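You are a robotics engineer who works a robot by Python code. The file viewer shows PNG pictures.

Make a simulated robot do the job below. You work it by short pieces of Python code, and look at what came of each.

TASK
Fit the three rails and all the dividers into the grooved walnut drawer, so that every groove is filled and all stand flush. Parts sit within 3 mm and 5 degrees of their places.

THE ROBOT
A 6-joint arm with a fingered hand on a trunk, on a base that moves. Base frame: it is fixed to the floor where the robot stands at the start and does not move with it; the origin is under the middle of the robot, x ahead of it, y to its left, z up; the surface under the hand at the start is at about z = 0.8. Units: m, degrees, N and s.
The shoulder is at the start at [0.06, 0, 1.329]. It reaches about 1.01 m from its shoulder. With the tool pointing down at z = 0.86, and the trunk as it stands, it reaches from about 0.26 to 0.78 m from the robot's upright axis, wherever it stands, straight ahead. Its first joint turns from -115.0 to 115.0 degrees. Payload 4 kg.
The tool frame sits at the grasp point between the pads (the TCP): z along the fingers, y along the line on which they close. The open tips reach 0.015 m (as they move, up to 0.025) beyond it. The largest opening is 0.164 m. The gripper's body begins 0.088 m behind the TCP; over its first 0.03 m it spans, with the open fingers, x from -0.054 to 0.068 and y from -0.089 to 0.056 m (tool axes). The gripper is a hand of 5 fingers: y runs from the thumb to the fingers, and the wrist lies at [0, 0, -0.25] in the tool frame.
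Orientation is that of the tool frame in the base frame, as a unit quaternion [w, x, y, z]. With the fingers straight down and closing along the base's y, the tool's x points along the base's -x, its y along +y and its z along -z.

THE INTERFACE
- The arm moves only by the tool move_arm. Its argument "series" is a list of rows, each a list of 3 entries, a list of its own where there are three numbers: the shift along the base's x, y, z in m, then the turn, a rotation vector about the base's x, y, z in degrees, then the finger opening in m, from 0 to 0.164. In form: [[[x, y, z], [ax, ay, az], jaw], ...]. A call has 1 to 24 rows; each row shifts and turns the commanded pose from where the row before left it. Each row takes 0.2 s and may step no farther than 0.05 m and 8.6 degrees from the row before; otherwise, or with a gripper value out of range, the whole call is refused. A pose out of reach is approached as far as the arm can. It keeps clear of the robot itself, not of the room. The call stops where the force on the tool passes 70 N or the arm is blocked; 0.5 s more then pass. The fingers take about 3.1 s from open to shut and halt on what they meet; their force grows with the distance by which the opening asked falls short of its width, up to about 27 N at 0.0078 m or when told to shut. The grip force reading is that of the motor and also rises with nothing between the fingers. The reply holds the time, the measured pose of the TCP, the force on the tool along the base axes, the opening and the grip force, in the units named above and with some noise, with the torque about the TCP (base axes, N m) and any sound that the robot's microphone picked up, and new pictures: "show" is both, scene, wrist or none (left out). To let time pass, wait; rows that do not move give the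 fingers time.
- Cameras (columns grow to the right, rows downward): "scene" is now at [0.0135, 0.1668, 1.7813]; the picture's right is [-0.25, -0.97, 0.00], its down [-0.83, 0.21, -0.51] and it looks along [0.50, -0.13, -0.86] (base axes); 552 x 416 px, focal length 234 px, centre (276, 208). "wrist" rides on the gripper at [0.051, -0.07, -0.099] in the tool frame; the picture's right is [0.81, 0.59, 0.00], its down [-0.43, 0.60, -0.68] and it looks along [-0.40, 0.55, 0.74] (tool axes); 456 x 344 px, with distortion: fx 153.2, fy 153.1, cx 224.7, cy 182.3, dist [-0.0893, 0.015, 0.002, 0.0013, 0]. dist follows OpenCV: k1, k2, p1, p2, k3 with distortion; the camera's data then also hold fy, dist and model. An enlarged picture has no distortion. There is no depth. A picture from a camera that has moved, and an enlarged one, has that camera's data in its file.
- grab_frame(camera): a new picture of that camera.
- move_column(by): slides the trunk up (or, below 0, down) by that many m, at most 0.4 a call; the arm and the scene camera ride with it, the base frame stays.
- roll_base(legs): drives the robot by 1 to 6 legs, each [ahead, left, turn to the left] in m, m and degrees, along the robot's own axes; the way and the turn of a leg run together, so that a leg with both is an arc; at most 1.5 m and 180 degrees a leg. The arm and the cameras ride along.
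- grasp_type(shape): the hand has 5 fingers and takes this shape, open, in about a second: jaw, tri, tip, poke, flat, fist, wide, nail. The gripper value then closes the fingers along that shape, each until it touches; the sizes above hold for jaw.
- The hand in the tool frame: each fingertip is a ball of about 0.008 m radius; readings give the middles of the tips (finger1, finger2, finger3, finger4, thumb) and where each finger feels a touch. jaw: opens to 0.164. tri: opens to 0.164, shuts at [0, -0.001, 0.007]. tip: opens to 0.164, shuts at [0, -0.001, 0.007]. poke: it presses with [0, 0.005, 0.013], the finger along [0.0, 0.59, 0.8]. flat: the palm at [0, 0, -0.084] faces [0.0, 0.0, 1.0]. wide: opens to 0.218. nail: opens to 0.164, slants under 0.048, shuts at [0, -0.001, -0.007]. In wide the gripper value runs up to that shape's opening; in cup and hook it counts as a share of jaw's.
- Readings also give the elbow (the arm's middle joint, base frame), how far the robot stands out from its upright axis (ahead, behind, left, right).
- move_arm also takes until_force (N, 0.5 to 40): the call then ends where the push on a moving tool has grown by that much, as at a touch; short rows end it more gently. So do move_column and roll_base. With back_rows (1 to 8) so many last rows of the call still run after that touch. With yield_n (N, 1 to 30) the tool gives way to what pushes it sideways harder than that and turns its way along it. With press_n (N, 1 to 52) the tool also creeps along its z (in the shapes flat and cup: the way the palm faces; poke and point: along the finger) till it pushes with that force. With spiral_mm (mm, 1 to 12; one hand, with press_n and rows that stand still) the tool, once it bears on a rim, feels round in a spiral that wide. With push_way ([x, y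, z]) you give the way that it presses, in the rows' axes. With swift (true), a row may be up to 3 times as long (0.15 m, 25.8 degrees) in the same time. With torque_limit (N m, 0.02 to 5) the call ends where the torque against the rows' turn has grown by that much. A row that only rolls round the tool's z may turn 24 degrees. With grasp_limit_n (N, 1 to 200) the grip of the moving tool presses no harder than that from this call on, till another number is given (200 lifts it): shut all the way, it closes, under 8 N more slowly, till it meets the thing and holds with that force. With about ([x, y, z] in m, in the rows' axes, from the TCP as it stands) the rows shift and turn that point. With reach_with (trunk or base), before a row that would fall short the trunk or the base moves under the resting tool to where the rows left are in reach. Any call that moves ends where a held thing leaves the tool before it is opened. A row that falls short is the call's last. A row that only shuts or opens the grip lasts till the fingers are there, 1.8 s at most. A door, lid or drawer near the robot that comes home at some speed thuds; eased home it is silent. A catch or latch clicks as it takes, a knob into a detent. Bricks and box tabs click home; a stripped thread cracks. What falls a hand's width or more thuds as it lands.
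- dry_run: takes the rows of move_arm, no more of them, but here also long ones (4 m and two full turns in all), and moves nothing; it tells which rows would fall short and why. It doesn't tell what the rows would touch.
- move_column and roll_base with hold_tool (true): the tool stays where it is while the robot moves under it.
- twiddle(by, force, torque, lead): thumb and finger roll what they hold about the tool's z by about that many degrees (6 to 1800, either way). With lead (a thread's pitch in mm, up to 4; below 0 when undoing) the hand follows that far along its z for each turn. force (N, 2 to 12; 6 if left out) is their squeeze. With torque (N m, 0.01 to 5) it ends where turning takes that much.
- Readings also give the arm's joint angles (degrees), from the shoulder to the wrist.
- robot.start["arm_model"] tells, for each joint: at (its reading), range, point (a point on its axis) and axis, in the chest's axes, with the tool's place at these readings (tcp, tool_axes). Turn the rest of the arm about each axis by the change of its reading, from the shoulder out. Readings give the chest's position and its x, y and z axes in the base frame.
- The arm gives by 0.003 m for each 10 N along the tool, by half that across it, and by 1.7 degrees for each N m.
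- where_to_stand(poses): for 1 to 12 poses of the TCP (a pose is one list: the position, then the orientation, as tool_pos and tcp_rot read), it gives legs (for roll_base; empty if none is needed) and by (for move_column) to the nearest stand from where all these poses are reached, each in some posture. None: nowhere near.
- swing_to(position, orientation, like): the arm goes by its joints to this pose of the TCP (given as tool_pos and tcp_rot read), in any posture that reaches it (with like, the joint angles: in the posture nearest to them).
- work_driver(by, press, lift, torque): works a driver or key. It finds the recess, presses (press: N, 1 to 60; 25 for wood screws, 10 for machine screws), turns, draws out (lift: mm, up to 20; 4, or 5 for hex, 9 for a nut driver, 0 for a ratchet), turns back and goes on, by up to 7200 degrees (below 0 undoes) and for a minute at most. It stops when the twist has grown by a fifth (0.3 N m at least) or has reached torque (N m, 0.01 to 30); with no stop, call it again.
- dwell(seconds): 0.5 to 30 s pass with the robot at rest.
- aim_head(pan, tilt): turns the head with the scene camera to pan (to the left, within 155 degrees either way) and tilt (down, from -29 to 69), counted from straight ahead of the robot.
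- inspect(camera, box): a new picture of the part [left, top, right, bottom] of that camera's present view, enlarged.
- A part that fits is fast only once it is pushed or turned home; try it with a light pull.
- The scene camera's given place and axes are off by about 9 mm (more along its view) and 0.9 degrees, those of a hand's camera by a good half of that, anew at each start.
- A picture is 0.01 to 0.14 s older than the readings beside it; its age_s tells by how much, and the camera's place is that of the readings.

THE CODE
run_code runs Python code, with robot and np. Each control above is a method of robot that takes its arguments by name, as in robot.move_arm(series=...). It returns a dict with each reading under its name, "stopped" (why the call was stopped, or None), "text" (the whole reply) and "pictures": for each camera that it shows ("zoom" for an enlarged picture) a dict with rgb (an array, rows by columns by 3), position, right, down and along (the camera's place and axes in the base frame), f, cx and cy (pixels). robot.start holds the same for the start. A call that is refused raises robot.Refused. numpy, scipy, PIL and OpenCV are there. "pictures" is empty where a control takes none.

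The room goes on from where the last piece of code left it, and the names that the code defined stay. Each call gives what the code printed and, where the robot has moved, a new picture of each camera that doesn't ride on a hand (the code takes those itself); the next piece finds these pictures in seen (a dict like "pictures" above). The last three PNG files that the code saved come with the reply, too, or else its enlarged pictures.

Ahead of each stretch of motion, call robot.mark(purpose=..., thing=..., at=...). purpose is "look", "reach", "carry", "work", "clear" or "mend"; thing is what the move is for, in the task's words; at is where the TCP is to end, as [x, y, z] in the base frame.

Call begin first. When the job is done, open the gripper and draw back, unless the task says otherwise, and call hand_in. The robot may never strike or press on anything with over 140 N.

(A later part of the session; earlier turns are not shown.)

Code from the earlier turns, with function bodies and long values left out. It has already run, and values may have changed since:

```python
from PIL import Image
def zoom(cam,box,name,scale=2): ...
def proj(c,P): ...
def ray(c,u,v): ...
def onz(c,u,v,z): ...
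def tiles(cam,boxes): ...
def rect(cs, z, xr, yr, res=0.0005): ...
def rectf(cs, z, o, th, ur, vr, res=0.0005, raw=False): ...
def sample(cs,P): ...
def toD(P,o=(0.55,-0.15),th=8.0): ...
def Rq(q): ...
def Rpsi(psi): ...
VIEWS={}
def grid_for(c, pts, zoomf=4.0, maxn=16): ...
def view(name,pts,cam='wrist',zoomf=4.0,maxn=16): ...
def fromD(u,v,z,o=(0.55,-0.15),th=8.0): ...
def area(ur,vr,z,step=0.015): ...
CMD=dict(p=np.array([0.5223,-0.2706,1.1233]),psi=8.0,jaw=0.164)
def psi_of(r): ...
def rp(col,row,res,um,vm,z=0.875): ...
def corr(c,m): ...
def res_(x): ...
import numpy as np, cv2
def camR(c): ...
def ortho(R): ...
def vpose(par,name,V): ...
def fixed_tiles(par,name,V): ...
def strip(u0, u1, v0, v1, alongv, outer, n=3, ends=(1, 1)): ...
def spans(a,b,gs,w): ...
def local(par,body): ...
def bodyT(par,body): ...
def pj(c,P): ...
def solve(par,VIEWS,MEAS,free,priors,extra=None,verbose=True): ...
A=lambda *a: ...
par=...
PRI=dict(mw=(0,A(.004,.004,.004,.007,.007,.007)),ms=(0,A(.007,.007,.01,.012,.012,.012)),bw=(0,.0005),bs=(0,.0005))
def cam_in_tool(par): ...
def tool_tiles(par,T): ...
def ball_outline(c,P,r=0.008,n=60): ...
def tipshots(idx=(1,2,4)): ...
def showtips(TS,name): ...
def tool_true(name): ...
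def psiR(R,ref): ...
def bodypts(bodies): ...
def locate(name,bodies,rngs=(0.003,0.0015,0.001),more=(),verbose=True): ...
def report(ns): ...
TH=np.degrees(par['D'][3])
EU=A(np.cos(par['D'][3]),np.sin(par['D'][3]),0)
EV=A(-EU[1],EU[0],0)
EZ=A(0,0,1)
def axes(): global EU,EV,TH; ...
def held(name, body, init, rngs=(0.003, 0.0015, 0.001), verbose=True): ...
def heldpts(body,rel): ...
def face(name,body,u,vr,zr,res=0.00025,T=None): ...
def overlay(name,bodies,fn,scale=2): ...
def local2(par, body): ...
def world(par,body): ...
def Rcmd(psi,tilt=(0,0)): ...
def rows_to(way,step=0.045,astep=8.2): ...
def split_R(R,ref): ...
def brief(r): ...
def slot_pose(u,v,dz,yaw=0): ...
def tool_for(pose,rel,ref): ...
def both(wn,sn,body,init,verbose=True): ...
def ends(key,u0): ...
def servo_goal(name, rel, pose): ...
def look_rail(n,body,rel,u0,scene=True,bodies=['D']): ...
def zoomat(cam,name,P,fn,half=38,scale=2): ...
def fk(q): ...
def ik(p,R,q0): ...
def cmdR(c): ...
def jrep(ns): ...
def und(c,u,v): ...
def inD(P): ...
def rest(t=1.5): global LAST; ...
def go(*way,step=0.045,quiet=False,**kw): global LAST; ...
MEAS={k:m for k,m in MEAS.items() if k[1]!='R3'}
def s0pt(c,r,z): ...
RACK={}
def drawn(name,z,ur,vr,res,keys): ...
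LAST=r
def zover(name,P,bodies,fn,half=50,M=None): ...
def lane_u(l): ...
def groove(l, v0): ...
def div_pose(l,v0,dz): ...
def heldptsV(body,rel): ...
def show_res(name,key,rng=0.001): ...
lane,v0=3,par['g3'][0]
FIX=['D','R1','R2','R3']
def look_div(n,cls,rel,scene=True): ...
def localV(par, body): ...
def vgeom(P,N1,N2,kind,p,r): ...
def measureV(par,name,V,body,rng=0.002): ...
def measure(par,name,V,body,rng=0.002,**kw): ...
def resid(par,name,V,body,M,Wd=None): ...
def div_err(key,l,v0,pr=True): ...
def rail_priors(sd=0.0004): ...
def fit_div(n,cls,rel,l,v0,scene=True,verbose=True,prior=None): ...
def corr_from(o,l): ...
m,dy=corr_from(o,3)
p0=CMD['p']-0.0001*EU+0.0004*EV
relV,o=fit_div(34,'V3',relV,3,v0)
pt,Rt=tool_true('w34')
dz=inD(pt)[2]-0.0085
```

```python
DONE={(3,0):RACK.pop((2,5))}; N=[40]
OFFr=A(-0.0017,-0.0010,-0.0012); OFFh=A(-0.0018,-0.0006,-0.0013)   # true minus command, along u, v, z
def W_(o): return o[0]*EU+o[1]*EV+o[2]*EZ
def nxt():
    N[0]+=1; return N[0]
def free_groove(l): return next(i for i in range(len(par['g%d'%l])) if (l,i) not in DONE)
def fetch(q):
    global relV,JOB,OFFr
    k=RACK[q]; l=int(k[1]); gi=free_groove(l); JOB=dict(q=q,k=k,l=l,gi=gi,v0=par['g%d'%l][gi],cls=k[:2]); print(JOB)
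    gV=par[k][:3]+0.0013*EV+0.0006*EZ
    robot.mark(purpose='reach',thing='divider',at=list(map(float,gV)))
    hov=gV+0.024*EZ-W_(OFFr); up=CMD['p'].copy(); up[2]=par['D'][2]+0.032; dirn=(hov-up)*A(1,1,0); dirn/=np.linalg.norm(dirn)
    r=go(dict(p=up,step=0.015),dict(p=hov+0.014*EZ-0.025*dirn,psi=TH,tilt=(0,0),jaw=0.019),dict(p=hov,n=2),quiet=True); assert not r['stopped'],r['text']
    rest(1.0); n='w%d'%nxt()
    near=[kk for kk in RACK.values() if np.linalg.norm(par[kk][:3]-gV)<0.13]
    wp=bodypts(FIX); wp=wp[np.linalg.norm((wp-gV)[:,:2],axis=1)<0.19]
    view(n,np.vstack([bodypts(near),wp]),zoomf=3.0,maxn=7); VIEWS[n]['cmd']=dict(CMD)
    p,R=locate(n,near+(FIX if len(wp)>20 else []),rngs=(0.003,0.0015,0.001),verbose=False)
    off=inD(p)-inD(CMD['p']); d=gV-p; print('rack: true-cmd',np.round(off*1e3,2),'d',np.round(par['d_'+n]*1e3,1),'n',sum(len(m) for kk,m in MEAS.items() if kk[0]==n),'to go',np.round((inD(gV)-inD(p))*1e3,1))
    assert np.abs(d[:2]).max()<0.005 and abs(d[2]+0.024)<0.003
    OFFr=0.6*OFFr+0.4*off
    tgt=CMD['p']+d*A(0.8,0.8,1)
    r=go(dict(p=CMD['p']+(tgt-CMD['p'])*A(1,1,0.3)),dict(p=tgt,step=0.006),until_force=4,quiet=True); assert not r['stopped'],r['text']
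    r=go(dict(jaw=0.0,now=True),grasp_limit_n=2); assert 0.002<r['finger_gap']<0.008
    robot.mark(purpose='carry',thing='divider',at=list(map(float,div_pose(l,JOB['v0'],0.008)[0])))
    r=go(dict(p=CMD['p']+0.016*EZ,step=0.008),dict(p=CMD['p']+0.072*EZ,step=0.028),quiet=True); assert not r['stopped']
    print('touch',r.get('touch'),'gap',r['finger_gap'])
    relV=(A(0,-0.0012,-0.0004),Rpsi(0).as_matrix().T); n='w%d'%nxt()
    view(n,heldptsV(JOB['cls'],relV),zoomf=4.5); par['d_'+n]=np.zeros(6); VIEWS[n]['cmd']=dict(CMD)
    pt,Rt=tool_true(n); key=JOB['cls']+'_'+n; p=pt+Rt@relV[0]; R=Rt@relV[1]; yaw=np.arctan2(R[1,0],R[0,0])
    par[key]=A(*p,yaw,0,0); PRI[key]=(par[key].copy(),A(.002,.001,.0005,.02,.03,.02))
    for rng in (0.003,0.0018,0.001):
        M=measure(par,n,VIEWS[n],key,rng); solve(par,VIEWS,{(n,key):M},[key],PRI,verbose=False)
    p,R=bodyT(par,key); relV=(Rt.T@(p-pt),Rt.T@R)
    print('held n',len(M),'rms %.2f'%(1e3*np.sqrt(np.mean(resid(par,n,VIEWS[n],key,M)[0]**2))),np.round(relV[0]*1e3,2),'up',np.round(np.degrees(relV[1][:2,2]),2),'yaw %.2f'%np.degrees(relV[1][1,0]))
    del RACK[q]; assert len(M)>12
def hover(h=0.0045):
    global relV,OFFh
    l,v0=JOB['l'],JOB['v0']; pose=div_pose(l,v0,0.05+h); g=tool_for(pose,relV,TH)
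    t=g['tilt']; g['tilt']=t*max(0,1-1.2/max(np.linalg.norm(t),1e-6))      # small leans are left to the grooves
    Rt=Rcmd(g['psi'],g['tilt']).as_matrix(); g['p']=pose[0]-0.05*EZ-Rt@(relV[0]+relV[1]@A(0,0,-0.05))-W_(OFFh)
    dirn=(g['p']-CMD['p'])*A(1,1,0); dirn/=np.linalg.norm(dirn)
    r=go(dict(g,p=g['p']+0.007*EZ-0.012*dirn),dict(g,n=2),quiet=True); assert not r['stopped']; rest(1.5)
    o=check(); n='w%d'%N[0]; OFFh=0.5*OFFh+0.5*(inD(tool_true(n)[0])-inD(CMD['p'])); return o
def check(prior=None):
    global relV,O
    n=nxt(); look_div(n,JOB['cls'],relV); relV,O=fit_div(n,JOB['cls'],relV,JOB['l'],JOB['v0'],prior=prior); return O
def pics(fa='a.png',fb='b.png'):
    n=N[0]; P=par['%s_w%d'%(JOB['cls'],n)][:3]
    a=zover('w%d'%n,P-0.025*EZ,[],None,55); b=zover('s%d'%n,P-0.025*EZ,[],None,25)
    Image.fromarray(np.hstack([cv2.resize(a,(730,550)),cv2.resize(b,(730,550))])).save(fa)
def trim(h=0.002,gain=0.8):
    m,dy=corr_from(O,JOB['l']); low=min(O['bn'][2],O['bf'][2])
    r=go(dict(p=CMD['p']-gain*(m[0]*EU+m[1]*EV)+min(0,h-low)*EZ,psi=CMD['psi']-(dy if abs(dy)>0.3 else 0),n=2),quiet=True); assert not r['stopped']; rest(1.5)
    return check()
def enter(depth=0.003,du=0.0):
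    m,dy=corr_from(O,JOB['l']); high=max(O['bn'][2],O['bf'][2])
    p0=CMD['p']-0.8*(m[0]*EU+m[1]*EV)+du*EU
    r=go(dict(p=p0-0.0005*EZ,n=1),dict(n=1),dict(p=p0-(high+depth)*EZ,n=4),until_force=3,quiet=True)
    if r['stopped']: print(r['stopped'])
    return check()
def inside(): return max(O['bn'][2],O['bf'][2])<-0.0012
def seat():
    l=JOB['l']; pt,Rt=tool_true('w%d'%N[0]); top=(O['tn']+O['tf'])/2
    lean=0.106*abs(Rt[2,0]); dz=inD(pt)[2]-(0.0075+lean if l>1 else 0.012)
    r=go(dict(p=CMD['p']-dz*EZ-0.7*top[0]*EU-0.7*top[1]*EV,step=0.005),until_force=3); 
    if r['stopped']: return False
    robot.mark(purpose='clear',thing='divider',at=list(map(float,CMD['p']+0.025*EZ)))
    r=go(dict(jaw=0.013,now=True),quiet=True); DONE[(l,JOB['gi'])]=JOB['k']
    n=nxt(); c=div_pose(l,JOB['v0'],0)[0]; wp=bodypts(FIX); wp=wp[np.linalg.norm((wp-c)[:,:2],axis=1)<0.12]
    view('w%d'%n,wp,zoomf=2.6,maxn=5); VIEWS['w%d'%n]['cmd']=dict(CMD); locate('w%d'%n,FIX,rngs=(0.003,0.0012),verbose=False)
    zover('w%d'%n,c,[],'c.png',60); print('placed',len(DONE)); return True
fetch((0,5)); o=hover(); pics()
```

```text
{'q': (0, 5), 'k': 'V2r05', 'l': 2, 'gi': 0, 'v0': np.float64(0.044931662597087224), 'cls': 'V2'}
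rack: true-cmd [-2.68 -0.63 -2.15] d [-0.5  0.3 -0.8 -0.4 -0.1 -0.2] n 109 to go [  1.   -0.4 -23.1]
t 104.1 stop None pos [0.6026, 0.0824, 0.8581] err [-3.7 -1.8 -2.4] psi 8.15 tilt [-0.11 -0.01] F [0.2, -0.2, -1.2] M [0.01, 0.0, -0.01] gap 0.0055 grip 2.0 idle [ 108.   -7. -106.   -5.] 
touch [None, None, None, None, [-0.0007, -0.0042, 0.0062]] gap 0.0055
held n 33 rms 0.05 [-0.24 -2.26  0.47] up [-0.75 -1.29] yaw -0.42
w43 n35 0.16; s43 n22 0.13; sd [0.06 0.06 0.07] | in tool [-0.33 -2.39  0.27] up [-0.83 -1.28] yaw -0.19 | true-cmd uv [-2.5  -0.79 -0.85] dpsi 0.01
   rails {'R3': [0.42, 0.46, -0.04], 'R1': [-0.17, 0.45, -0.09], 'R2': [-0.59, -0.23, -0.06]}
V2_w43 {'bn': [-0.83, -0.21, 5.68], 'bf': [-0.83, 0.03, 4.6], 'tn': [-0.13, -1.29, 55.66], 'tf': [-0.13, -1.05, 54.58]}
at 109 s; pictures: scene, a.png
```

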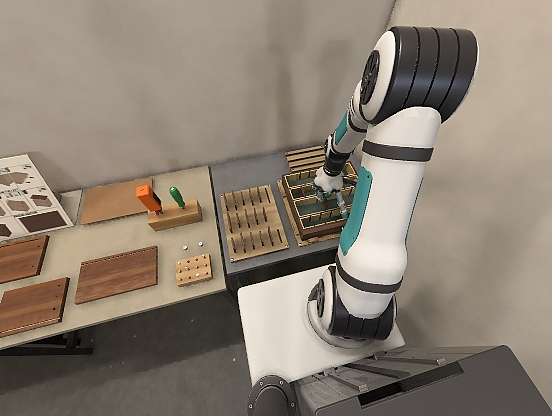

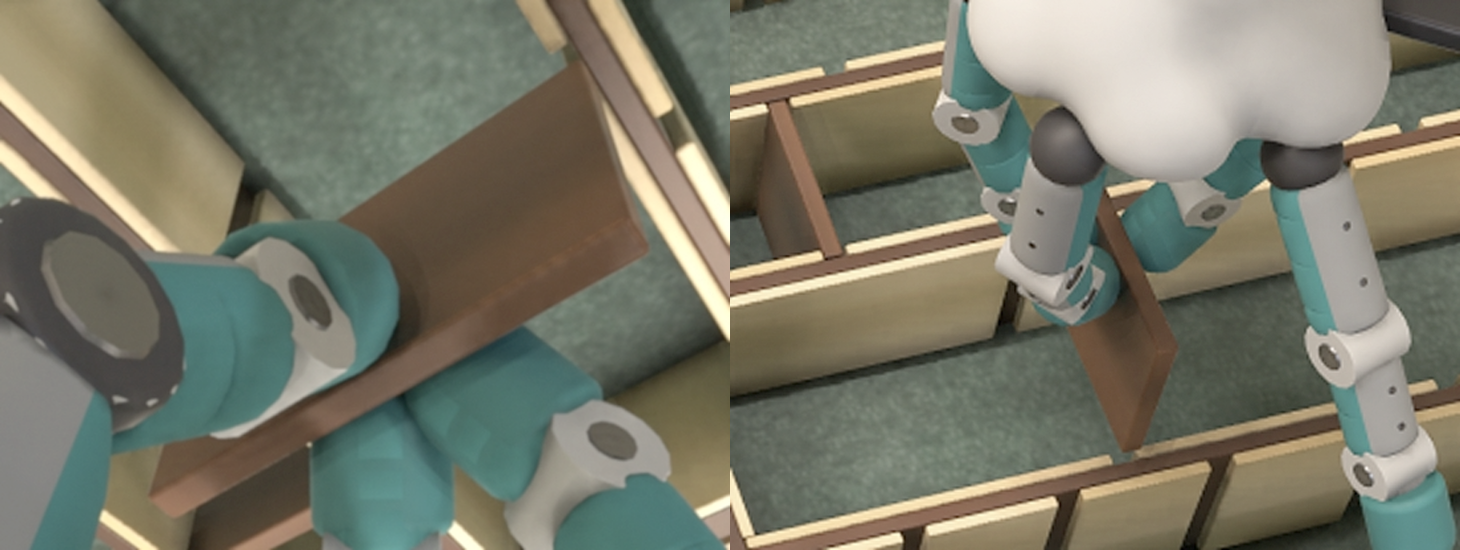

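```python
o=trim(gain=0.9)
m,dy=corr_from(O,JOB['l'])
if abs(m[0])<0.0006 and abs(m[1])<0.0007 and abs(dy)<0.5:
    o=enter()
    pics()
    if inside(): seat()
else: pics()
```

```text
w44 n34 0.12; s44 n22 0.12; sd [0.06 0.06 0.07] | in tool [-0.33 -2.39  0.31] up [-0.8  -1.29] yaw -0.20 | true-cmd uv [-2.65 -1.13 -1.59] dpsi 0.01
   rails {'R3': [0.41, 0.43, -0.07], 'R1': [-0.17, 0.45, -0.07], 'R2': [-0.58, -0.22, -0.08]}
V2_w44 {'bn': [-0.21, -0.45, 2.29], 'bf': [-0.22, -0.25, 1.24], 'tn': [0.47, -1.52, 52.28], 'tf': [0.46, -1.32, 51.23]}
w45 n33 0.12; s45 n23 0.14; sd [0.06 0.05 0.07] | in tool [-0.32 -2.35  0.29] up [-0.83 -1.24] yaw -0.19 | true-cmd uv [-2.27 -0.46 -0.59] dpsi 0.02
   rails {'R3': [0.39, 0.45, -0.06], 'R1': [-0.17, 0.43, -0.08], 'R2': [-0.59, -0.23, -0.06]}
V2_w45 {'bn': [0.34, 0.47, -1.97], 'bf': [0.33, 0.72, -3.04], 'tn': [1.02, -0.55, 48.01], 'tf': [1.02, -0.3, 46.95]}
t 114.6 stop None pos [0.5084, -0.1302, 0.8725] err [-4.2 -3.1 -1.4] psi 8.72 tilt [-0.11 -0.01] F [-0.6, 0.6, 0.0] M [0.01, -0.04, 0.01] gap 0.0055 grip 2.0 idle [ 108.   -6. -106.   -4.] 
placed 2
at 116 s; pictures: scene, a.png, c.png
```

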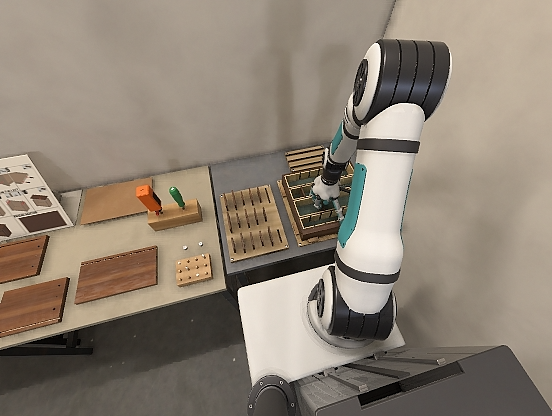

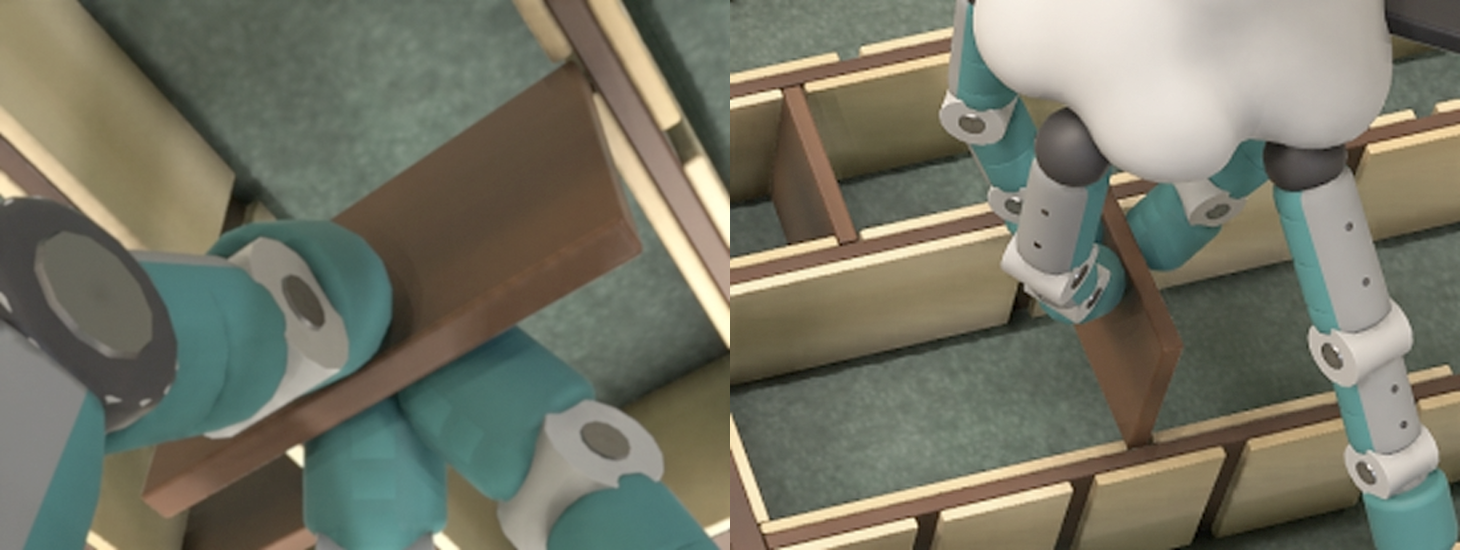

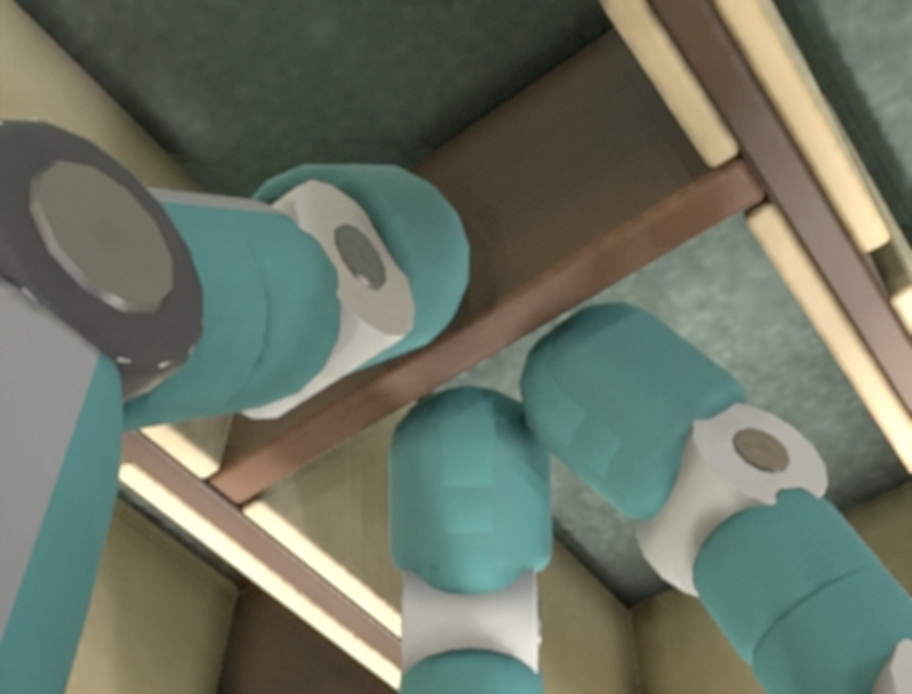

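```python
def enter(depth=0.003,du=0.0,gain=0.5):
    m,dy=corr_from(O,JOB['l']); high=max(O['bn'][2],O['bf'][2])
    p0=CMD['p']-gain*(m[0]*EU+m[1]*EV)+du*EU
    r=go(dict(p=p0-0.0007*EZ,n=1),dict(p=p0-(high+depth+0.0003)*EZ,step=0.0016),until_force=3,quiet=True)
    if r['stopped']: print(r['stopped'])
    return check()
def good(tu=0.00055,tv=0.0006):
    m,dy=corr_from(O,JOB['l']); return abs(m[0])<tu and abs(m[1])<tv and abs(O['bf'][1]-O['bn'][1])<0.0006
def finish():
    if not good(0.0003,0.0003): trim(gain=0.85)
    if not good(): trim(gain=0.65)
    if not good(): pics(); print('NOT LINED UP'); return False
    enter(); pics()
    if not inside(): print('NOT IN'); return False
    return seat()
def one(q):
    fetch(q); hover(); return finish()
one((0,4))
```

```text
{'q': (0, 4), 'k': 'V3r04', 'l': 3, 'gi': 1, 'v0': np.float64(0.02996976510972491), 'cls': 'V3'}
rack: true-cmd [-2.24 -1.52 -1.5 ] d [-0.3 -0.5 -0.5 -0.1 -2.  -0.3] n 126 to go [  0.1   0.7 -24.1]
t 122.3 stop None pos [0.5985, 0.1181, 0.8596] err [-2.2 -2.3 -0.3] psi 8.26 tilt [-0.01  0.11] F [-0.1, -0.5, -1.0] M [0.01, 0.0, -0.01] gap 0.0055 grip 1.8 idle [ 111.  -10. -109.   -6.] 
touch [None, None, [-0.0024, 0.006, 0.0071], None, [-0.0003, -0.0031, 0.0076]] gap 0.0055
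held n 32 rms 0.16 [-0.22 -1.32 -0.7 ] up [0.49 0.14] yaw -0.92
w49 n35 0.10; s49 n26 0.17; sd [0.09 0.06 0.07] | in tool [-0.29 -1.29 -0.71] up [0.66 0.3 ] yaw -1.13 | true-cmd uv [-2.49  1.23 -1.75] dpsi 0.14
   rails {'R3': [0.38, 0.45, -0.03], 'R1': [-0.17, 0.38, -0.01], 'R2': [-0.56, -0.25, -0.02]}
V3_w49 {'bn': [-0.12, 2.25, 3.5], 'bf': [-0.13, 2.14, 4.15], 'tn': [-0.71, 2.16, 53.49], 'tf': [-0.72, 2.05, 54.15]}
w50 n33 0.10; s50 n25 0.15; sd [0.09 0.06 0.08] | in tool [-0.33 -1.34 -0.71] up [0.4  0.25] yaw -1.12 | true-cmd uv [-2.96 -0.75 -1.76] dpsi 0.12
   rails {'R3': [0.38, 0.43, -0.05], 'R1': [-0.23, 0.4, -0.07], 'R2': [-0.58, -0.24, -0.04]}
V3_w50 {'bn': [-0.59, -1.64, 2.11], 'bf': [-0.6, -1.75, 2.54], 'tn': [-0.99, -1.76, 52.1], 'tf': [-0.99, -1.86, 52.54]}
w51 n33 0.06; s51 n25 0.17; sd [0.09 0.06 0.08] | in tool [-0.33 -1.32 -0.68] up [0.52 0.27] yaw -1.17 | true-cmd uv [-3.36 -1.87 -1.64] dpsi 0.13
   rails {'R3': [0.38, 0.43, -0.04], 'R1': [-0.21, 0.39, -0.04], 'R2': [-0.58, -0.24, -0.03]}
V3_w51 {'bn': [-0.51, -1.61, 2.03], 'bf': [-0.52, -1.76, 2.58], 'tn': [-1.01, -1.72, 52.03], 'tf': [-1.02, -1.87, 52.58]}
NOT LINED UP
at 131 s; pictures: scene, a.png
```

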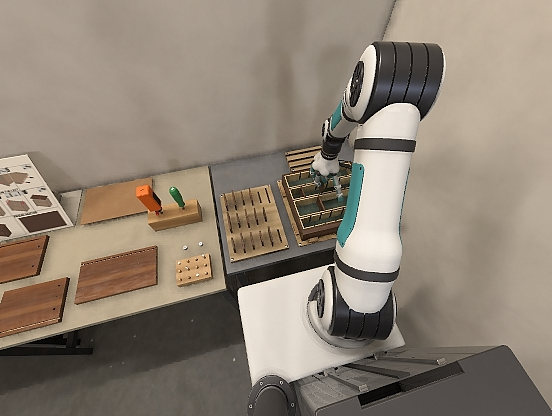

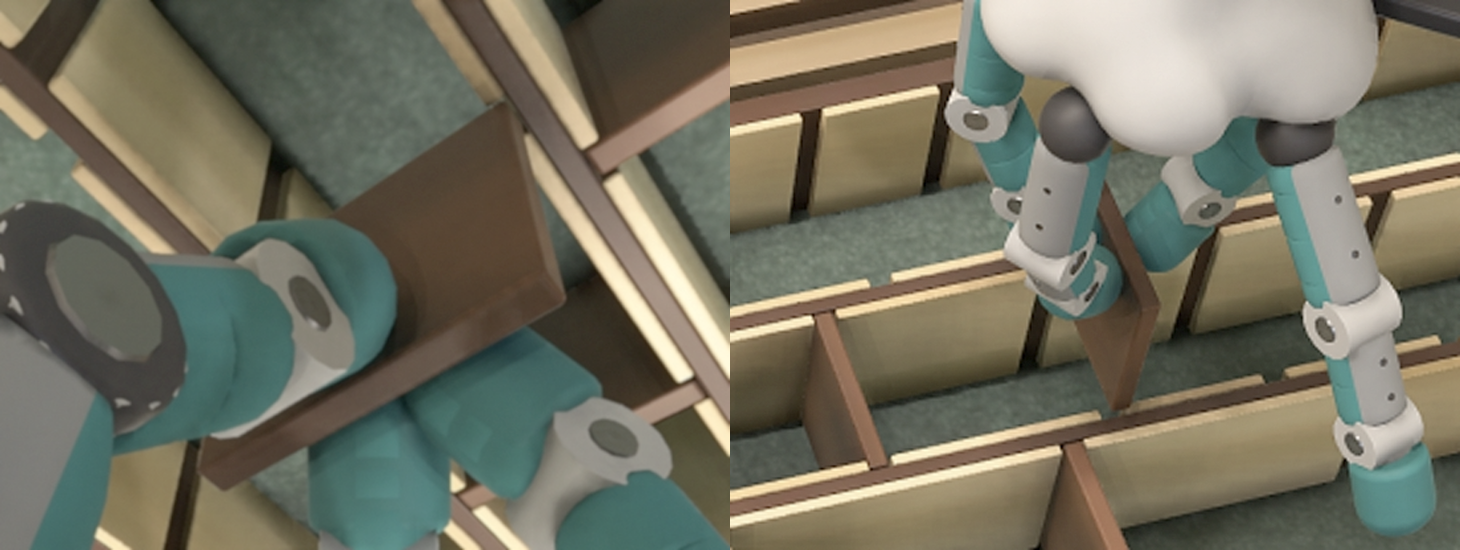

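```python
r=go(dict(p=CMD['p']+0.0001*EU+0.0009*EV-0.0002*EZ,n=2),quiet=True)
print(r['time'],r['joint angles']); check()
rest(1.5); print(LAST['joint angles']); check(); pics()
```

```text
131.7 [19.1, 35.7, 0.0, 108.1, 0.5, 36.2, -110.3]
w52 n35 0.06; s52 n25 0.16; sd [0.09 0.06 0.07] | in tool [-0.32 -1.31 -0.67] up [0.56 0.29] yaw -1.20 | true-cmd uv [-2.51 -1.53 -1.33] dpsi 0.15
   rails {'R3': [0.38, 0.4, -0.01], 'R1': [-0.18, 0.37, 0.01], 'R2': [-0.57, -0.27, -0.02]}
V3_w52 {'bn': [0.38, -0.34, 2.14], 'bf': [0.38, -0.51, 2.67], 'tn': [-0.09, -0.44, 52.14], 'tf': [-0.1, -0.6, 52.66]}
[19.1, 35.7, 0.0, 108.1, 0.6, 36.2, -110.3]
w53 n34 0.09; s53 n26 0.15; sd [0.09 0.06 0.08] | in tool [-0.37 -1.7  -0.87] up [ 1.82 -1.18] yaw -3.04 | true-cmd uv [-2.68 -1.66 -1.19] dpsi 0.13
   rails {'R3': [0.39, 0.44, -0.03], 'R1': [-0.2, 0.4, -0.04], 'R2': [-0.58, -0.24, -0.04]}
V3_w53 {'bn': [1.44, 1.28, 1.93], 'bf': [1.36, -0.69, 3.64], 'tn': [-0.16, -0.09, 51.89], 'tf': [-0.25, -2.06, 53.6]}
at 133 s; pictures: scene, a.png
```

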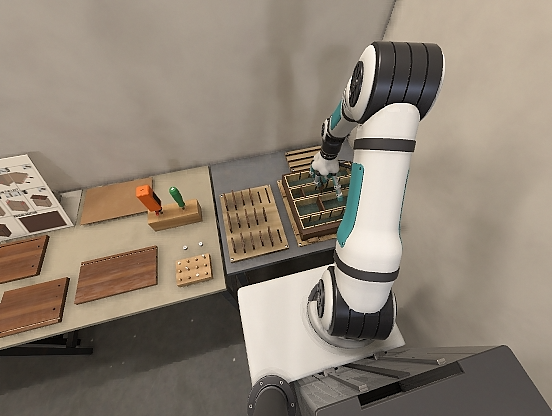

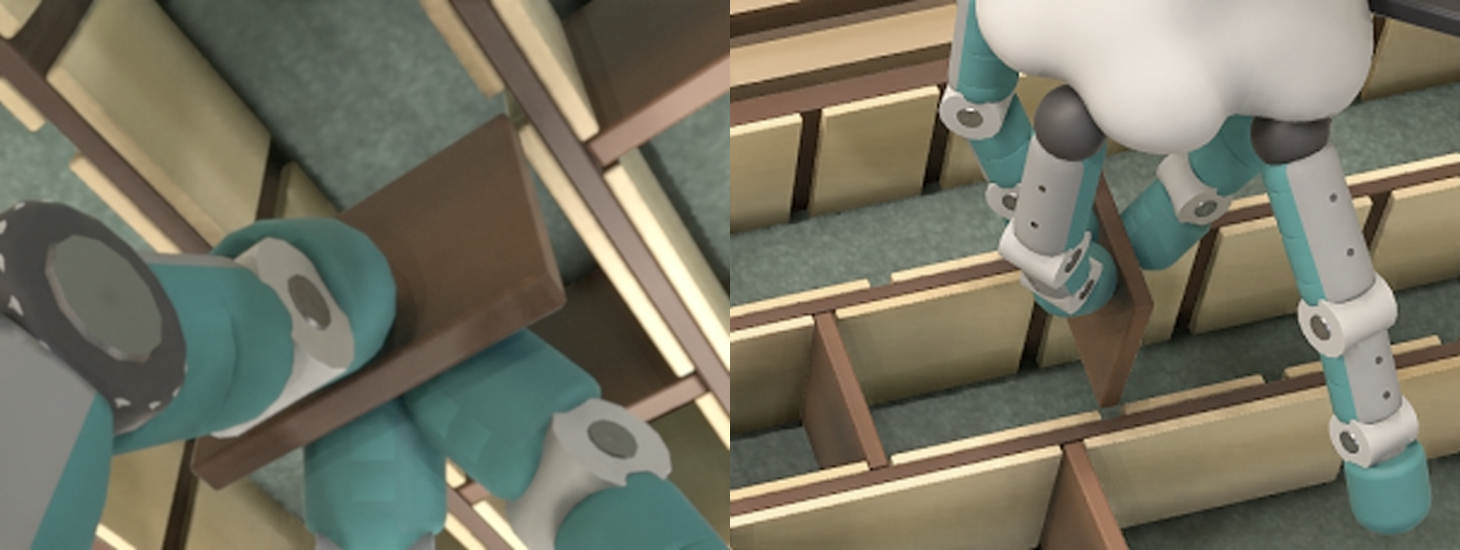

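```python
def trim(h=0.0018,gain=0.85,wait=0.0):
    m,dy=corr_from(O,JOB['l']); low=min(O['bn'][2],O['bf'][2])
    off=inD(tool_true('w%d'%N[0])[0])-inD(VIEWS['w%d'%N[0]]['cmd']['p'])
    dv=-m[1]+0.5*np.clip(off[1]-CEN[1],-0.002,0.002)*(1 if abs(m[1])>0.0005 else 0.3)     # a stuck joint tends to come back to its mean offset
    du=-m[0]+0.3*(off[0]-CEN[0])
    r=go(dict(p=CMD['p']+gain*du*EU+dv*EV+min(0,h-low)*EZ,psi=CMD['psi']-(dy if abs(dy)>0.3 else 0),n=2),dict(n=1),quiet=True); assert not r['stopped']
    if wait: rest(wait)
    return check()
CEN=A(-0.0026,-0.0009,-0.0013)
def finish(first=True):
    if not good(0.0003,0.0003): trim()
    if not good(): trim()
    if not good(): pics(); print('NOT LINED UP'); return False
    enter(); pics()
    if not inside(): print('NOT IN'); return False
    return seat()
finish()
```

```text
w54 n35 0.05; s54 n25 0.20; sd [0.09 0.06 0.07] | in tool [-0.37 -1.53 -0.67] up [ 0.81 -0.59] yaw -1.62 | true-cmd uv [-2.39 -1.21 -1.65] dpsi -0.01
   rails {'R3': [0.39, 0.44, -0.05], 'R1': [-0.2, 0.38, -0.03], 'R2': [-0.57, -0.24, -0.01]}
V3_w54 {'bn': [-0.07, -0.7, 1.4], 'bf': [-0.08, 0.52, 2.54], 'tn': [-1.08, -1.46, 51.39], 'tf': [-1.09, -0.23, 52.52]}
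w55 n34 0.05; s55 n25 0.16; sd [0.09 0.06 0.08] | in tool [-0.37 -1.57 -0.69] up [ 0.78 -0.57] yaw -1.70 | true-cmd uv [-2.56 -0.71 -1.43] dpsi 0.20
   rails {'R3': [0.38, 0.43, -0.03], 'R1': [-0.18, 0.4, -0.03], 'R2': [-0.56, -0.23, -0.02]}
V3_w55 {'bn': [-0.25, 0.27, 1.69], 'bf': [-0.26, 0.42, 2.72], 'tn': [-1.18, -0.44, 51.68], 'tf': [-1.19, -0.29, 52.7]}
w56 n33 0.09; s56 n23 0.19; sd [0.09 0.06 0.08] | in tool [-0.4  -1.56 -0.65] up [ 0.52 -0.63] yaw -1.46 | true-cmd uv [-2.51 -0.75 -1.72] dpsi 0.21
   rails {'R3': [0.41, 0.43, -0.04], 'R1': [-0.2, 0.41, -0.05], 'R2': [-0.59, -0.24, -0.03]}
V3_w56 {'bn': [-0.24, -0.01, -4.53], 'bf': [-0.25, 0.4, -3.75], 'tn': [-0.94, -0.76, 45.46], 'tf': [-0.95, -0.35, 46.24]}
t 138.0 stop None pos [0.5831, -0.1349, 0.8752] err [-3.  -2.5 -0.3] psi 9.52 tilt [ 0.25 -0.21] F [0.0, -0.3, 0.0] M [0.0, -0.01, -0.01] gap 0.0054 grip 1.6 idle [ 107.   -5. -109.   -6.] 
placed 3
at 140 s; pictures: scene, a.png, c.png
```

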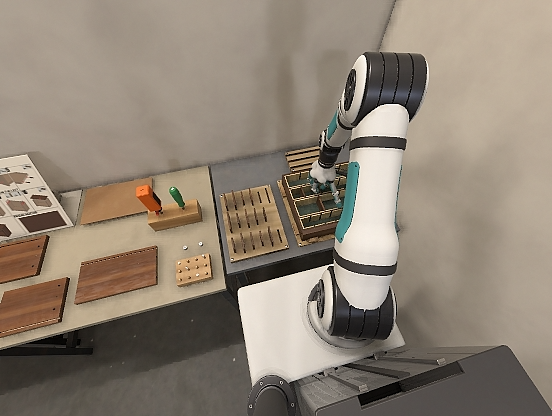

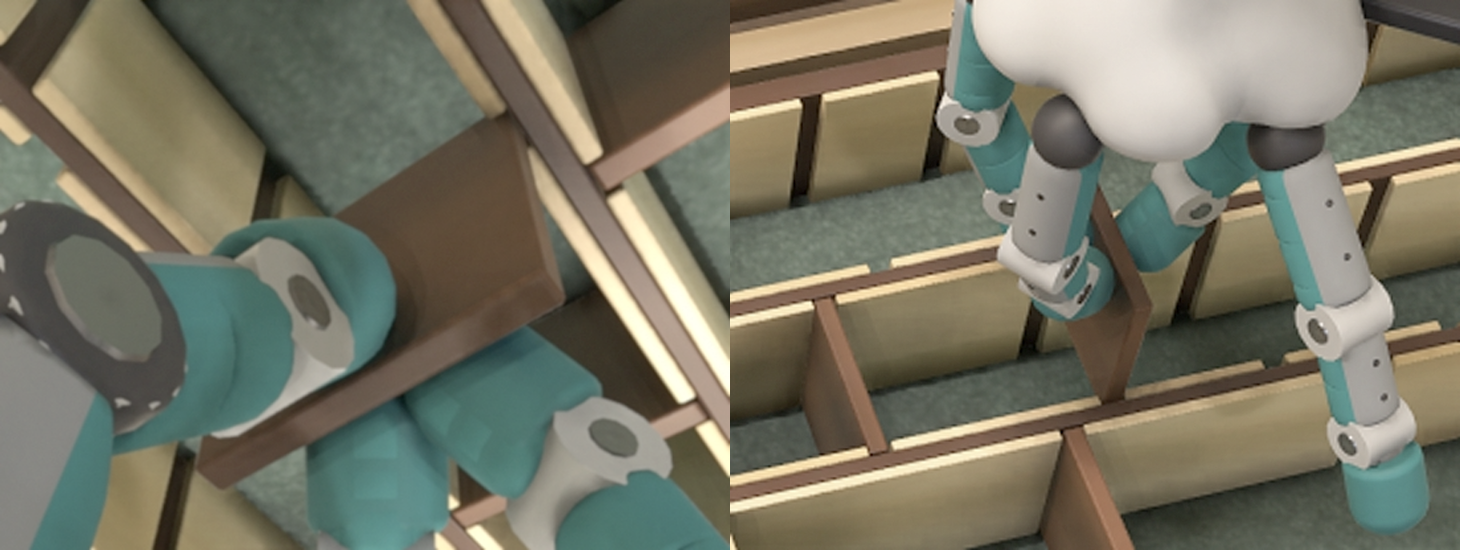

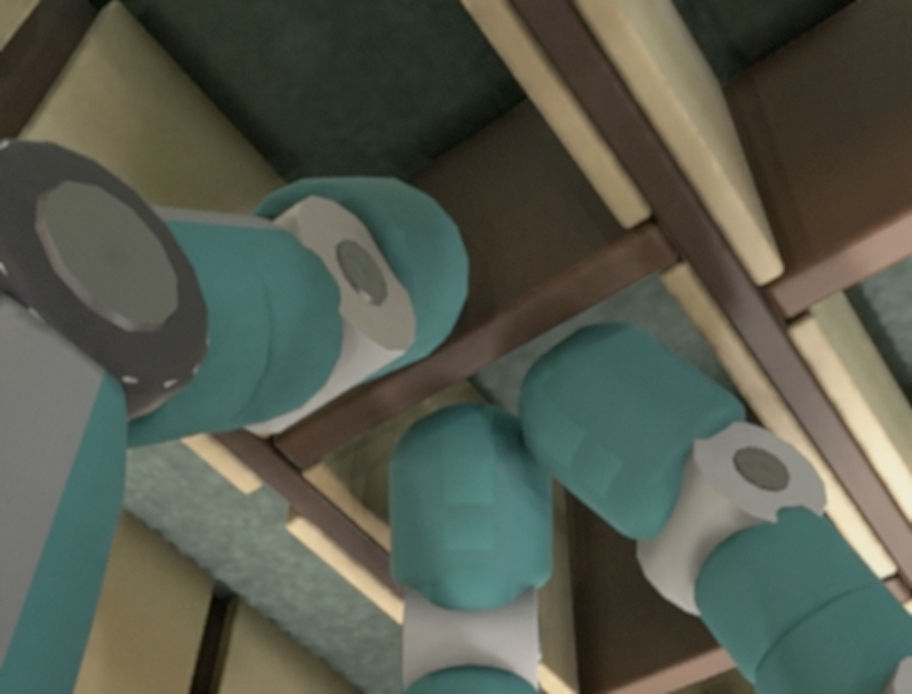

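```python
import inspect as _i
GRIP=3.0
def fetch(q):
    global relV,JOB,OFFr
    k=RACK[q]; l=int(k[1]); gi=free_groove(l); JOB=dict(q=q,k=k,l=l,gi=gi,v0=par['g%d'%l][gi],cls=k[:2]); print(JOB)
    gV=par[k][:3]+0.0014*EV+0.0006*EZ
    robot.mark(purpose='reach',thing='divider',at=list(map(float,gV)))
    hov=gV+0.024*EZ-W_(OFFr); up=CMD['p'].copy(); up[2]=par['D'][2]+0.032; dirn=(hov-up)*A(1,1,0); dirn/=np.linalg.norm(dirn)
    r=go(dict(p=up,step=0.015),dict(p=hov+0.014*EZ-0.025*dirn,psi=TH,tilt=(0,0),jaw=0.019),dict(p=hov,n=2),quiet=True); assert not r['stopped'],r['text']
    rest(0.6); n='w%d'%nxt()
    near=[kk for kk in RACK.values() if np.linalg.norm(par[kk][:3]-gV)<0.13]
    wp=bodypts(FIX); wp=wp[np.linalg.norm((wp-gV)[:,:2],axis=1)<0.19]
    view(n,np.vstack([bodypts(near),wp]),zoomf=3.0,maxn=7); VIEWS[n]['cmd']=dict(CMD)
    p,R=locate(n,near+(FIX if len(wp)>20 else []),rngs=(0.003,0.0015,0.001),verbose=False)
    off=inD(p)-inD(CMD['p']); d=gV-p; print('rack: true-cmd',np.round(off*1e3,2),'d',np.round(par['d_'+n]*1e3,1),'n',sum(len(m) for kk,m in MEAS.items() if kk[0]==n),'to go',np.round((inD(gV)-inD(p))*1e3,1))
    assert np.abs(d[:2]).max()<0.005 and abs(d[2]+0.024)<0.003
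    OFFr=0.7*OFFr+0.3*off
    tgt=CMD['p']+d*A(0.6,0.6,1)
    r=go(dict(p=CMD['p']+(tgt-CMD['p'])*A(1,1,0.3)),dict(p=tgt,step=0.006),until_force=4,quiet=True); assert not r['stopped'],r['text']
    lift()
def lift():
    global relV
    l=JOB['l']
    r=go(dict(jaw=0.0,now=True),grasp_limit_n=GRIP); assert 0.002<r['finger_gap']<0.008
    robot.mark(purpose='carry',thing='divider',at=list(map(float,div_pose(l,JOB['v0'],0.008)[0])))
    r=go(dict(p=CMD['p']+0.016*EZ,step=0.008),dict(p=CMD['p']+0.072*EZ,step=0.028),quiet=True); assert not r['stopped']
    print('touch',[t is not None for t in r.get('touch') or []],'gap',r['finger_gap'],'idle z',r['fingertips'][0][2],r['fingertips'][3][2])
    relV=(A(0,-0.0015,-0.0004),Rpsi(0).as_matrix().T); n='w%d'%nxt()
    view(n,heldptsV(JOB['cls'],relV),zoomf=4.5); par['d_'+n]=np.zeros(6); VIEWS[n]['cmd']=dict(CMD)
    pt,Rt=tool_true(n); key=JOB['cls']+'_'+n; p=pt+Rt@relV[0]; R=Rt@relV[1]; yaw=np.arctan2(R[1,0],R[0,0])
    par[key]=A(*p,yaw,0,0); PRI[key]=(par[key].copy(),A(.002,.001,.0006,.02,.03,.02))
    for rng in (0.003,0.0018,0.001):
        M=measure(par,n,VIEWS[n],key,rng); solve(par,VIEWS,{(n,key):M},[key],PRI,verbose=False)
    p,R=bodyT(par,key); relV=(Rt.T@(p-pt),Rt.T@R)
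    print('held n',len(M),'rms %.2f'%(1e3*np.sqrt(np.mean(resid(par,n,VIEWS[n],key,M)[0]**2))),np.round(relV[0]*1e3,2),'up',np.round(np.degrees(relV[1][:2,2]),2),'yaw %.2f'%np.degrees(relV[1][1,0]))
    del RACK[JOB['q']]; assert len(M)>12
def hover(h=0.0042):
    l,v0=JOB['l'],JOB['v0']; pose=div_pose(l,v0,0.05+h); g=tool_for(pose,relV,TH)
    t=g['tilt']; g['tilt']=t*max(0,1-1.2/max(np.linalg.norm(t),1e-6))
    Rt=Rcmd(g['psi'],g['tilt']).as_matrix(); g['p']=pose[0]-0.05*EZ-Rt@(relV[0]+relV[1]@A(0,0,-0.05))-W_(CEN)
    dirn=(g['p']-CMD['p'])*A(1,1,0); dirn/=np.linalg.norm(dirn)
    r=go(dict(g,p=g['p']+0.008*EZ-0.02*dirn),dict(g,p=g['p']+0.003*EZ-0.005*dirn),dict(g,n=2),quiet=True); assert not r['stopped']; rest(0.8)
    return check()
def seat():
    l=JOB['l']; pt,Rt=tool_true('w%d'%N[0]); top=(O['tn']+O['tf'])/2
    idle=max(-(Rt@np.array(LAST['fingertips'][i]))[2] for i in(0,3))+0.0125
    dz=inD(pt)[2]-max(idle,0.006 if l>1 else 0.012)
    r=go(dict(p=CMD['p']-dz*EZ-0.7*top[0]*EU-0.7*top[1]*EV,step=0.005),until_force=3); print('let go at %.1f mm'%((inD(pt)[2]-dz)*1e3))
    if r['stopped']: return False
    return letgo()
def letgo():
    l=JOB['l']
    robot.mark(purpose='clear',thing='divider',at=list(map(float,CMD['p']+0.025*EZ)))
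    r=go(dict(jaw=0.013,now=True),quiet=True); DONE[(l,JOB['gi'])]=JOB['k']
    if 'sound' in r['text'] or 'thud' in r['text']: print(r['text'])
    n=nxt(); c=div_pose(l,JOB['v0'],0)[0]; wp=bodypts(FIX); wp=wp[np.linalg.norm((wp-c)[:,:2],axis=1)<0.12]
    view('w%d'%n,wp,zoomf=2.6,maxn=5); VIEWS['w%d'%n]['cmd']=dict(CMD); locate('w%d'%n,FIX,rngs=(0.003,0.0012),verbose=False)
    zover('w%d'%n,c,[],'c.png',60); print('placed',len(DONE)); return True
one((1,4))
```

```text
{'q': (1, 4), 'k': 'V1r14', 'l': 1, 'gi': 0, 'v0': np.float64(0.1078200601677236), 'cls': 'V1'}
rack: true-cmd [-3.89 -0.56 -2.95] d [-0.6 -0.7 -0.4  0.  -1.4 -2.5] n 189 to go [  1.7  -0.6 -22.6]
t 145.1 stop None pos [0.4987, 0.1035, 0.858] err [-4.1 -2.1 -3.3] psi 8.72 tilt [ 0.01 -0.11] F [-0.9, -0.3, 0.6] M [0.02, 0.04, -0.03] gap 0.003 grip 3.0 idle [ 112.   -9. -111.   -8.] 
touch [False, True, True, False, True] gap 0.0032 idle z -0.0034 -0.0015
held n 30 rms 0.15 [ 0.07 -1.98 -0.18] up [ 2.5 -1.3] yaw -1.15
w60 n31 0.14; s60 n22 0.15; sd [0.06 0.07 0.1 ] | in tool [-0.26 -1.47  0.91] up [ 1.23 -0.55] yaw -2.07 | true-cmd uv [-2.33 -0.37 -1.19] dpsi -0.15
   rails {'R3': [0.38, 0.44, -0.07], 'R1': [-0.18, 0.43, -0.03], 'R2': [-0.57, -0.2, 0.0]}
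V1_w60 {'bn': [-0.58, 0.97, 3.3], 'bf': [-0.58, 0.08, 3.09], 'tn': [-0.35, 0.97, 53.3], 'tf': [-0.36, 0.08, 53.09]}
w61 n32 0.15; s61 n22 0.16; sd [0.06 0.07 0.1 ] | in tool [-0.02 -1.41  0.35] up [ 3.21 -0.74] yaw -1.86 | true-cmd uv [-2.39  0.14 -1.62] dpsi -0.06
   rails {'R3': [0.4, 0.46, -0.01], 'R1': [-0.17, 0.46, 0.01], 'R2': [-0.55, -0.19, 0.06]}
V1_w61 {'bn': [1.33, 0.85, 1.44], 'bf': [1.31, 1.09, 2.69], 'tn': [-0.04, 0.71, 51.42], 'tf': [-0.07, 0.95, 52.67]}
w62 n30 0.17; s62 n23 0.20; sd [0.06 0.07 0.1 ] | in tool [ 0.01 -1.41  0.35] up [ 3.26 -0.73] yaw -1.88 | true-cmd uv [-1.93 -0.81 -1.78] dpsi -0.03
   rails {'R3': [0.4, 0.46, -0.03], 'R1': [-0.19, 0.47, -0.02], 'R2': [-0.58, -0.18, 0.02]}
V1_w62 {'bn': [0.75, -0.53, 1.24], 'bf': [0.73, -0.28, 2.55], 'tn': [-0.68, -0.69, 51.22], 'tf': [-0.71, -0.45, 52.53]}
NOT LINED UP
at 151 s; pictures: scene, a.png
```

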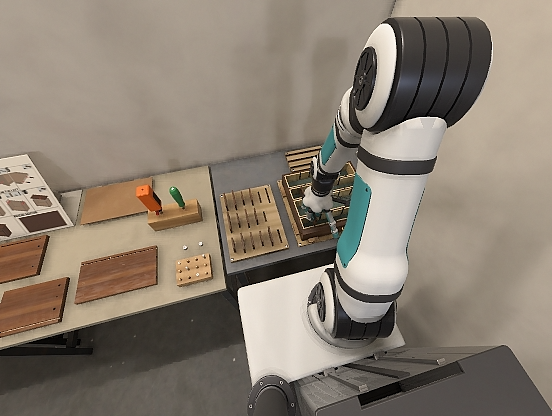

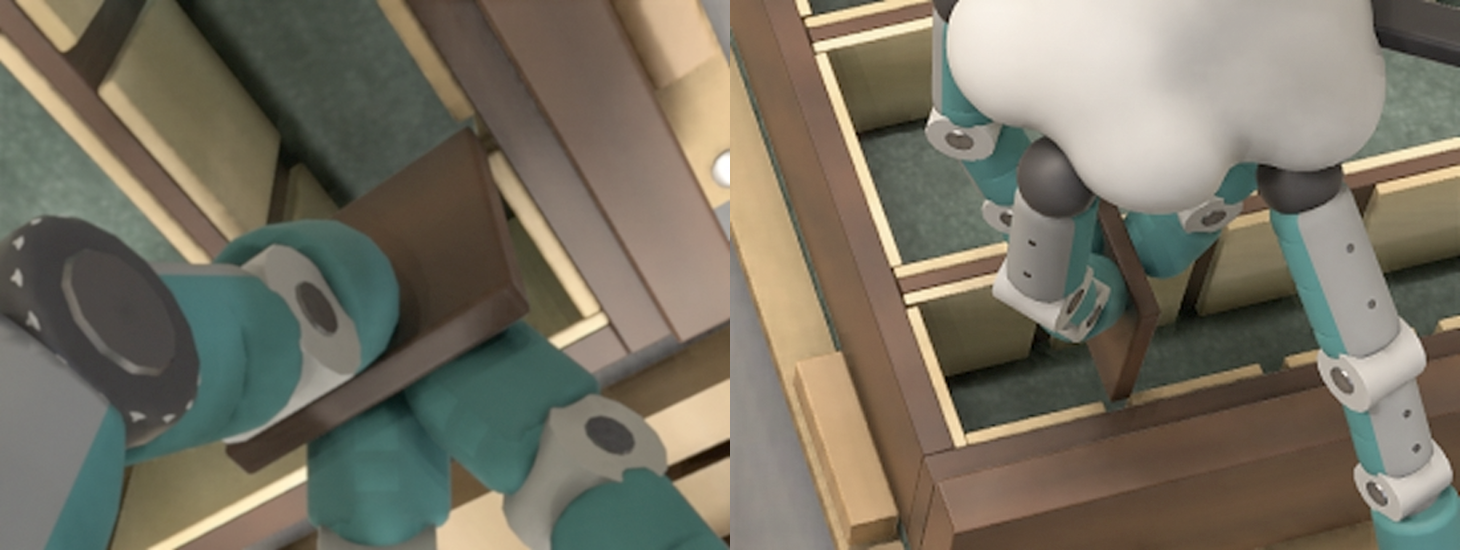

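```python
for n in (60,62):
    key='V1_w%d'%n; show_res('w%d'%n,key,0.0008); show_res('s%d'%n,key,0.0008)
def zrect(name,key,fn=None,half=0.04,res=0.0001):
    # picture from stored tiles, looking at the part, with its outline
    V=VIEWS[name]; p,R=vpose(par,name,V); pb,Rb=bodyT(par,key); c=pb-0.025*Rb[:,2]; d=c-p; d/=np.linalg.norm(d)
    ex=R[:,0]-d*(R[:,0]@d); ex/=np.linalg.norm(ex); ey=np.cross(d,ex); g=np.arange(-half,half,res)
    P=c+g[None,:,None]*ex+g[:,None,None]*ey; T=fixed_tiles(par,name,V); fm=max(t['f'] for t in T)
    im=sample([t for t in T if t['f']>0.75*fm],P); im=(255*(im/255.)**0.7).astype(np.uint8)
    Pw,N1,N2,hl,kind=world(par,key); TG,Nn,ok,bias=vgeom(Pw,N1,N2,kind,p,par['VR'][0]); got=set(measure(par,name,V,key,0.0008)[:,0].astype(int))
    for i in np.where(ok)[0]:
        X=Pw[i]+bias[i]*Nn[i]-p; X=X/(X@d)*np.linalg.norm(c-p)+p-c
        cv2.circle(im,(int(round((X@ex+half)/res)),int(round((X@ey+half)/res))),2,(0,255,0) if i in got else (255,0,0),-1)
    return im
Image.fromarray(np.hstack([zrect('w62','V1_w62'),zrect('s62','V1_w62')])).save('a.png')
Image.fromarray(np.hstack([zrect('w60','V1_w60'),zrect('s60','V1_w60')])).save('b.png')
```

```text
w60 (0, -1, 0, 0, 0, 1, 6) [0.1, 0.05]
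  w60 (0, 0, -1, 0, -1, 0, 5) [-0.01, -0.03, -0.02, -0.08, -0.05, 0.22]
  w60 (0, 0, -1, -1, 0, 0, 5) [0.06]
  w60 (0, 1, 0, 0, 0, 1, 5) [0.03, 0.01, -0.25, -0.01, 0.06, -0.0, -0.01, 0.09, -0.04, -0.04]
  w60 (1, 0, 0, 0, 0, 1, 5) [0.0, -0.04]
  w60 (-1, 0, 0, 0, 1, 0, 5) [-0.11, 0.09, -0.06, 0.02, 0.04, 0.05, 0.6, -0.02, -0.08, -0.09]
  s60 (0, -1, 0, 0, 0, 1, 5) [-0.02, -0.05, 0.07, 0.0, -0.01, -0.0, -0.15]
  s60 (-1, 0, 0, 0, -1, 0, 5) [-0.14, -0.23, 0.38, 0.39, -0.21, 0.04, -0.1, -0.06, 0.03, 0.14]
  s60 (0, 0, -1, -1, 0, 0, 5) [-0.07, -0.06]
  s60 (0, 0, -1, 0, 1, 0, 5) [-0.22, 0.02, 0.0, 0.0]
  w62 (0, -1, 0, 0, 0, 1, 6) [0.03, 0.02]
  w62 (0, 0, -1, 0, -1, 0, 5) [0.03, -0.04, -0.05, -0.02, -0.08, 0.21]
  w62 (0, 1, 0, 0, 0, 1, 5) [0.07, 0.0, -0.29, -0.06, 0.08, 0.01, -0.04, 0.07, -0.04, -0.03]
  w62 (1, 0, 0, 0, 0, 1, 5) [0.01, -0.03]
  w62 (-1, 0, 0, 0, 1, 0, 5) [-0.17, 0.02, -0.05, 0.05, 0.0, 0.06, 0.77, 0.1, -0.09, -0.07]
  s62 (0, -1, 0, 0, 0, 1, 5) [-0.1, -0.05, 0.14, -0.03, -0.0, -0.07, -0.23]
  s62 (-1, 0, 0, 0, -1, 0, 5) [0.49, 0.61, 0.37, -0.16, -0.06, -0.03, 0.01, -0.03, -0.07, 0.04]
  s62 (0, 0, -1, -1, 0, 0, 5) [-0.03, -0.06]
  s62 (0, 0, -1, 0, 1, 0, 5) [-0.17, -0.12, -0.01, -0.0]
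at 151 s; pictures: a.png, b.png
```

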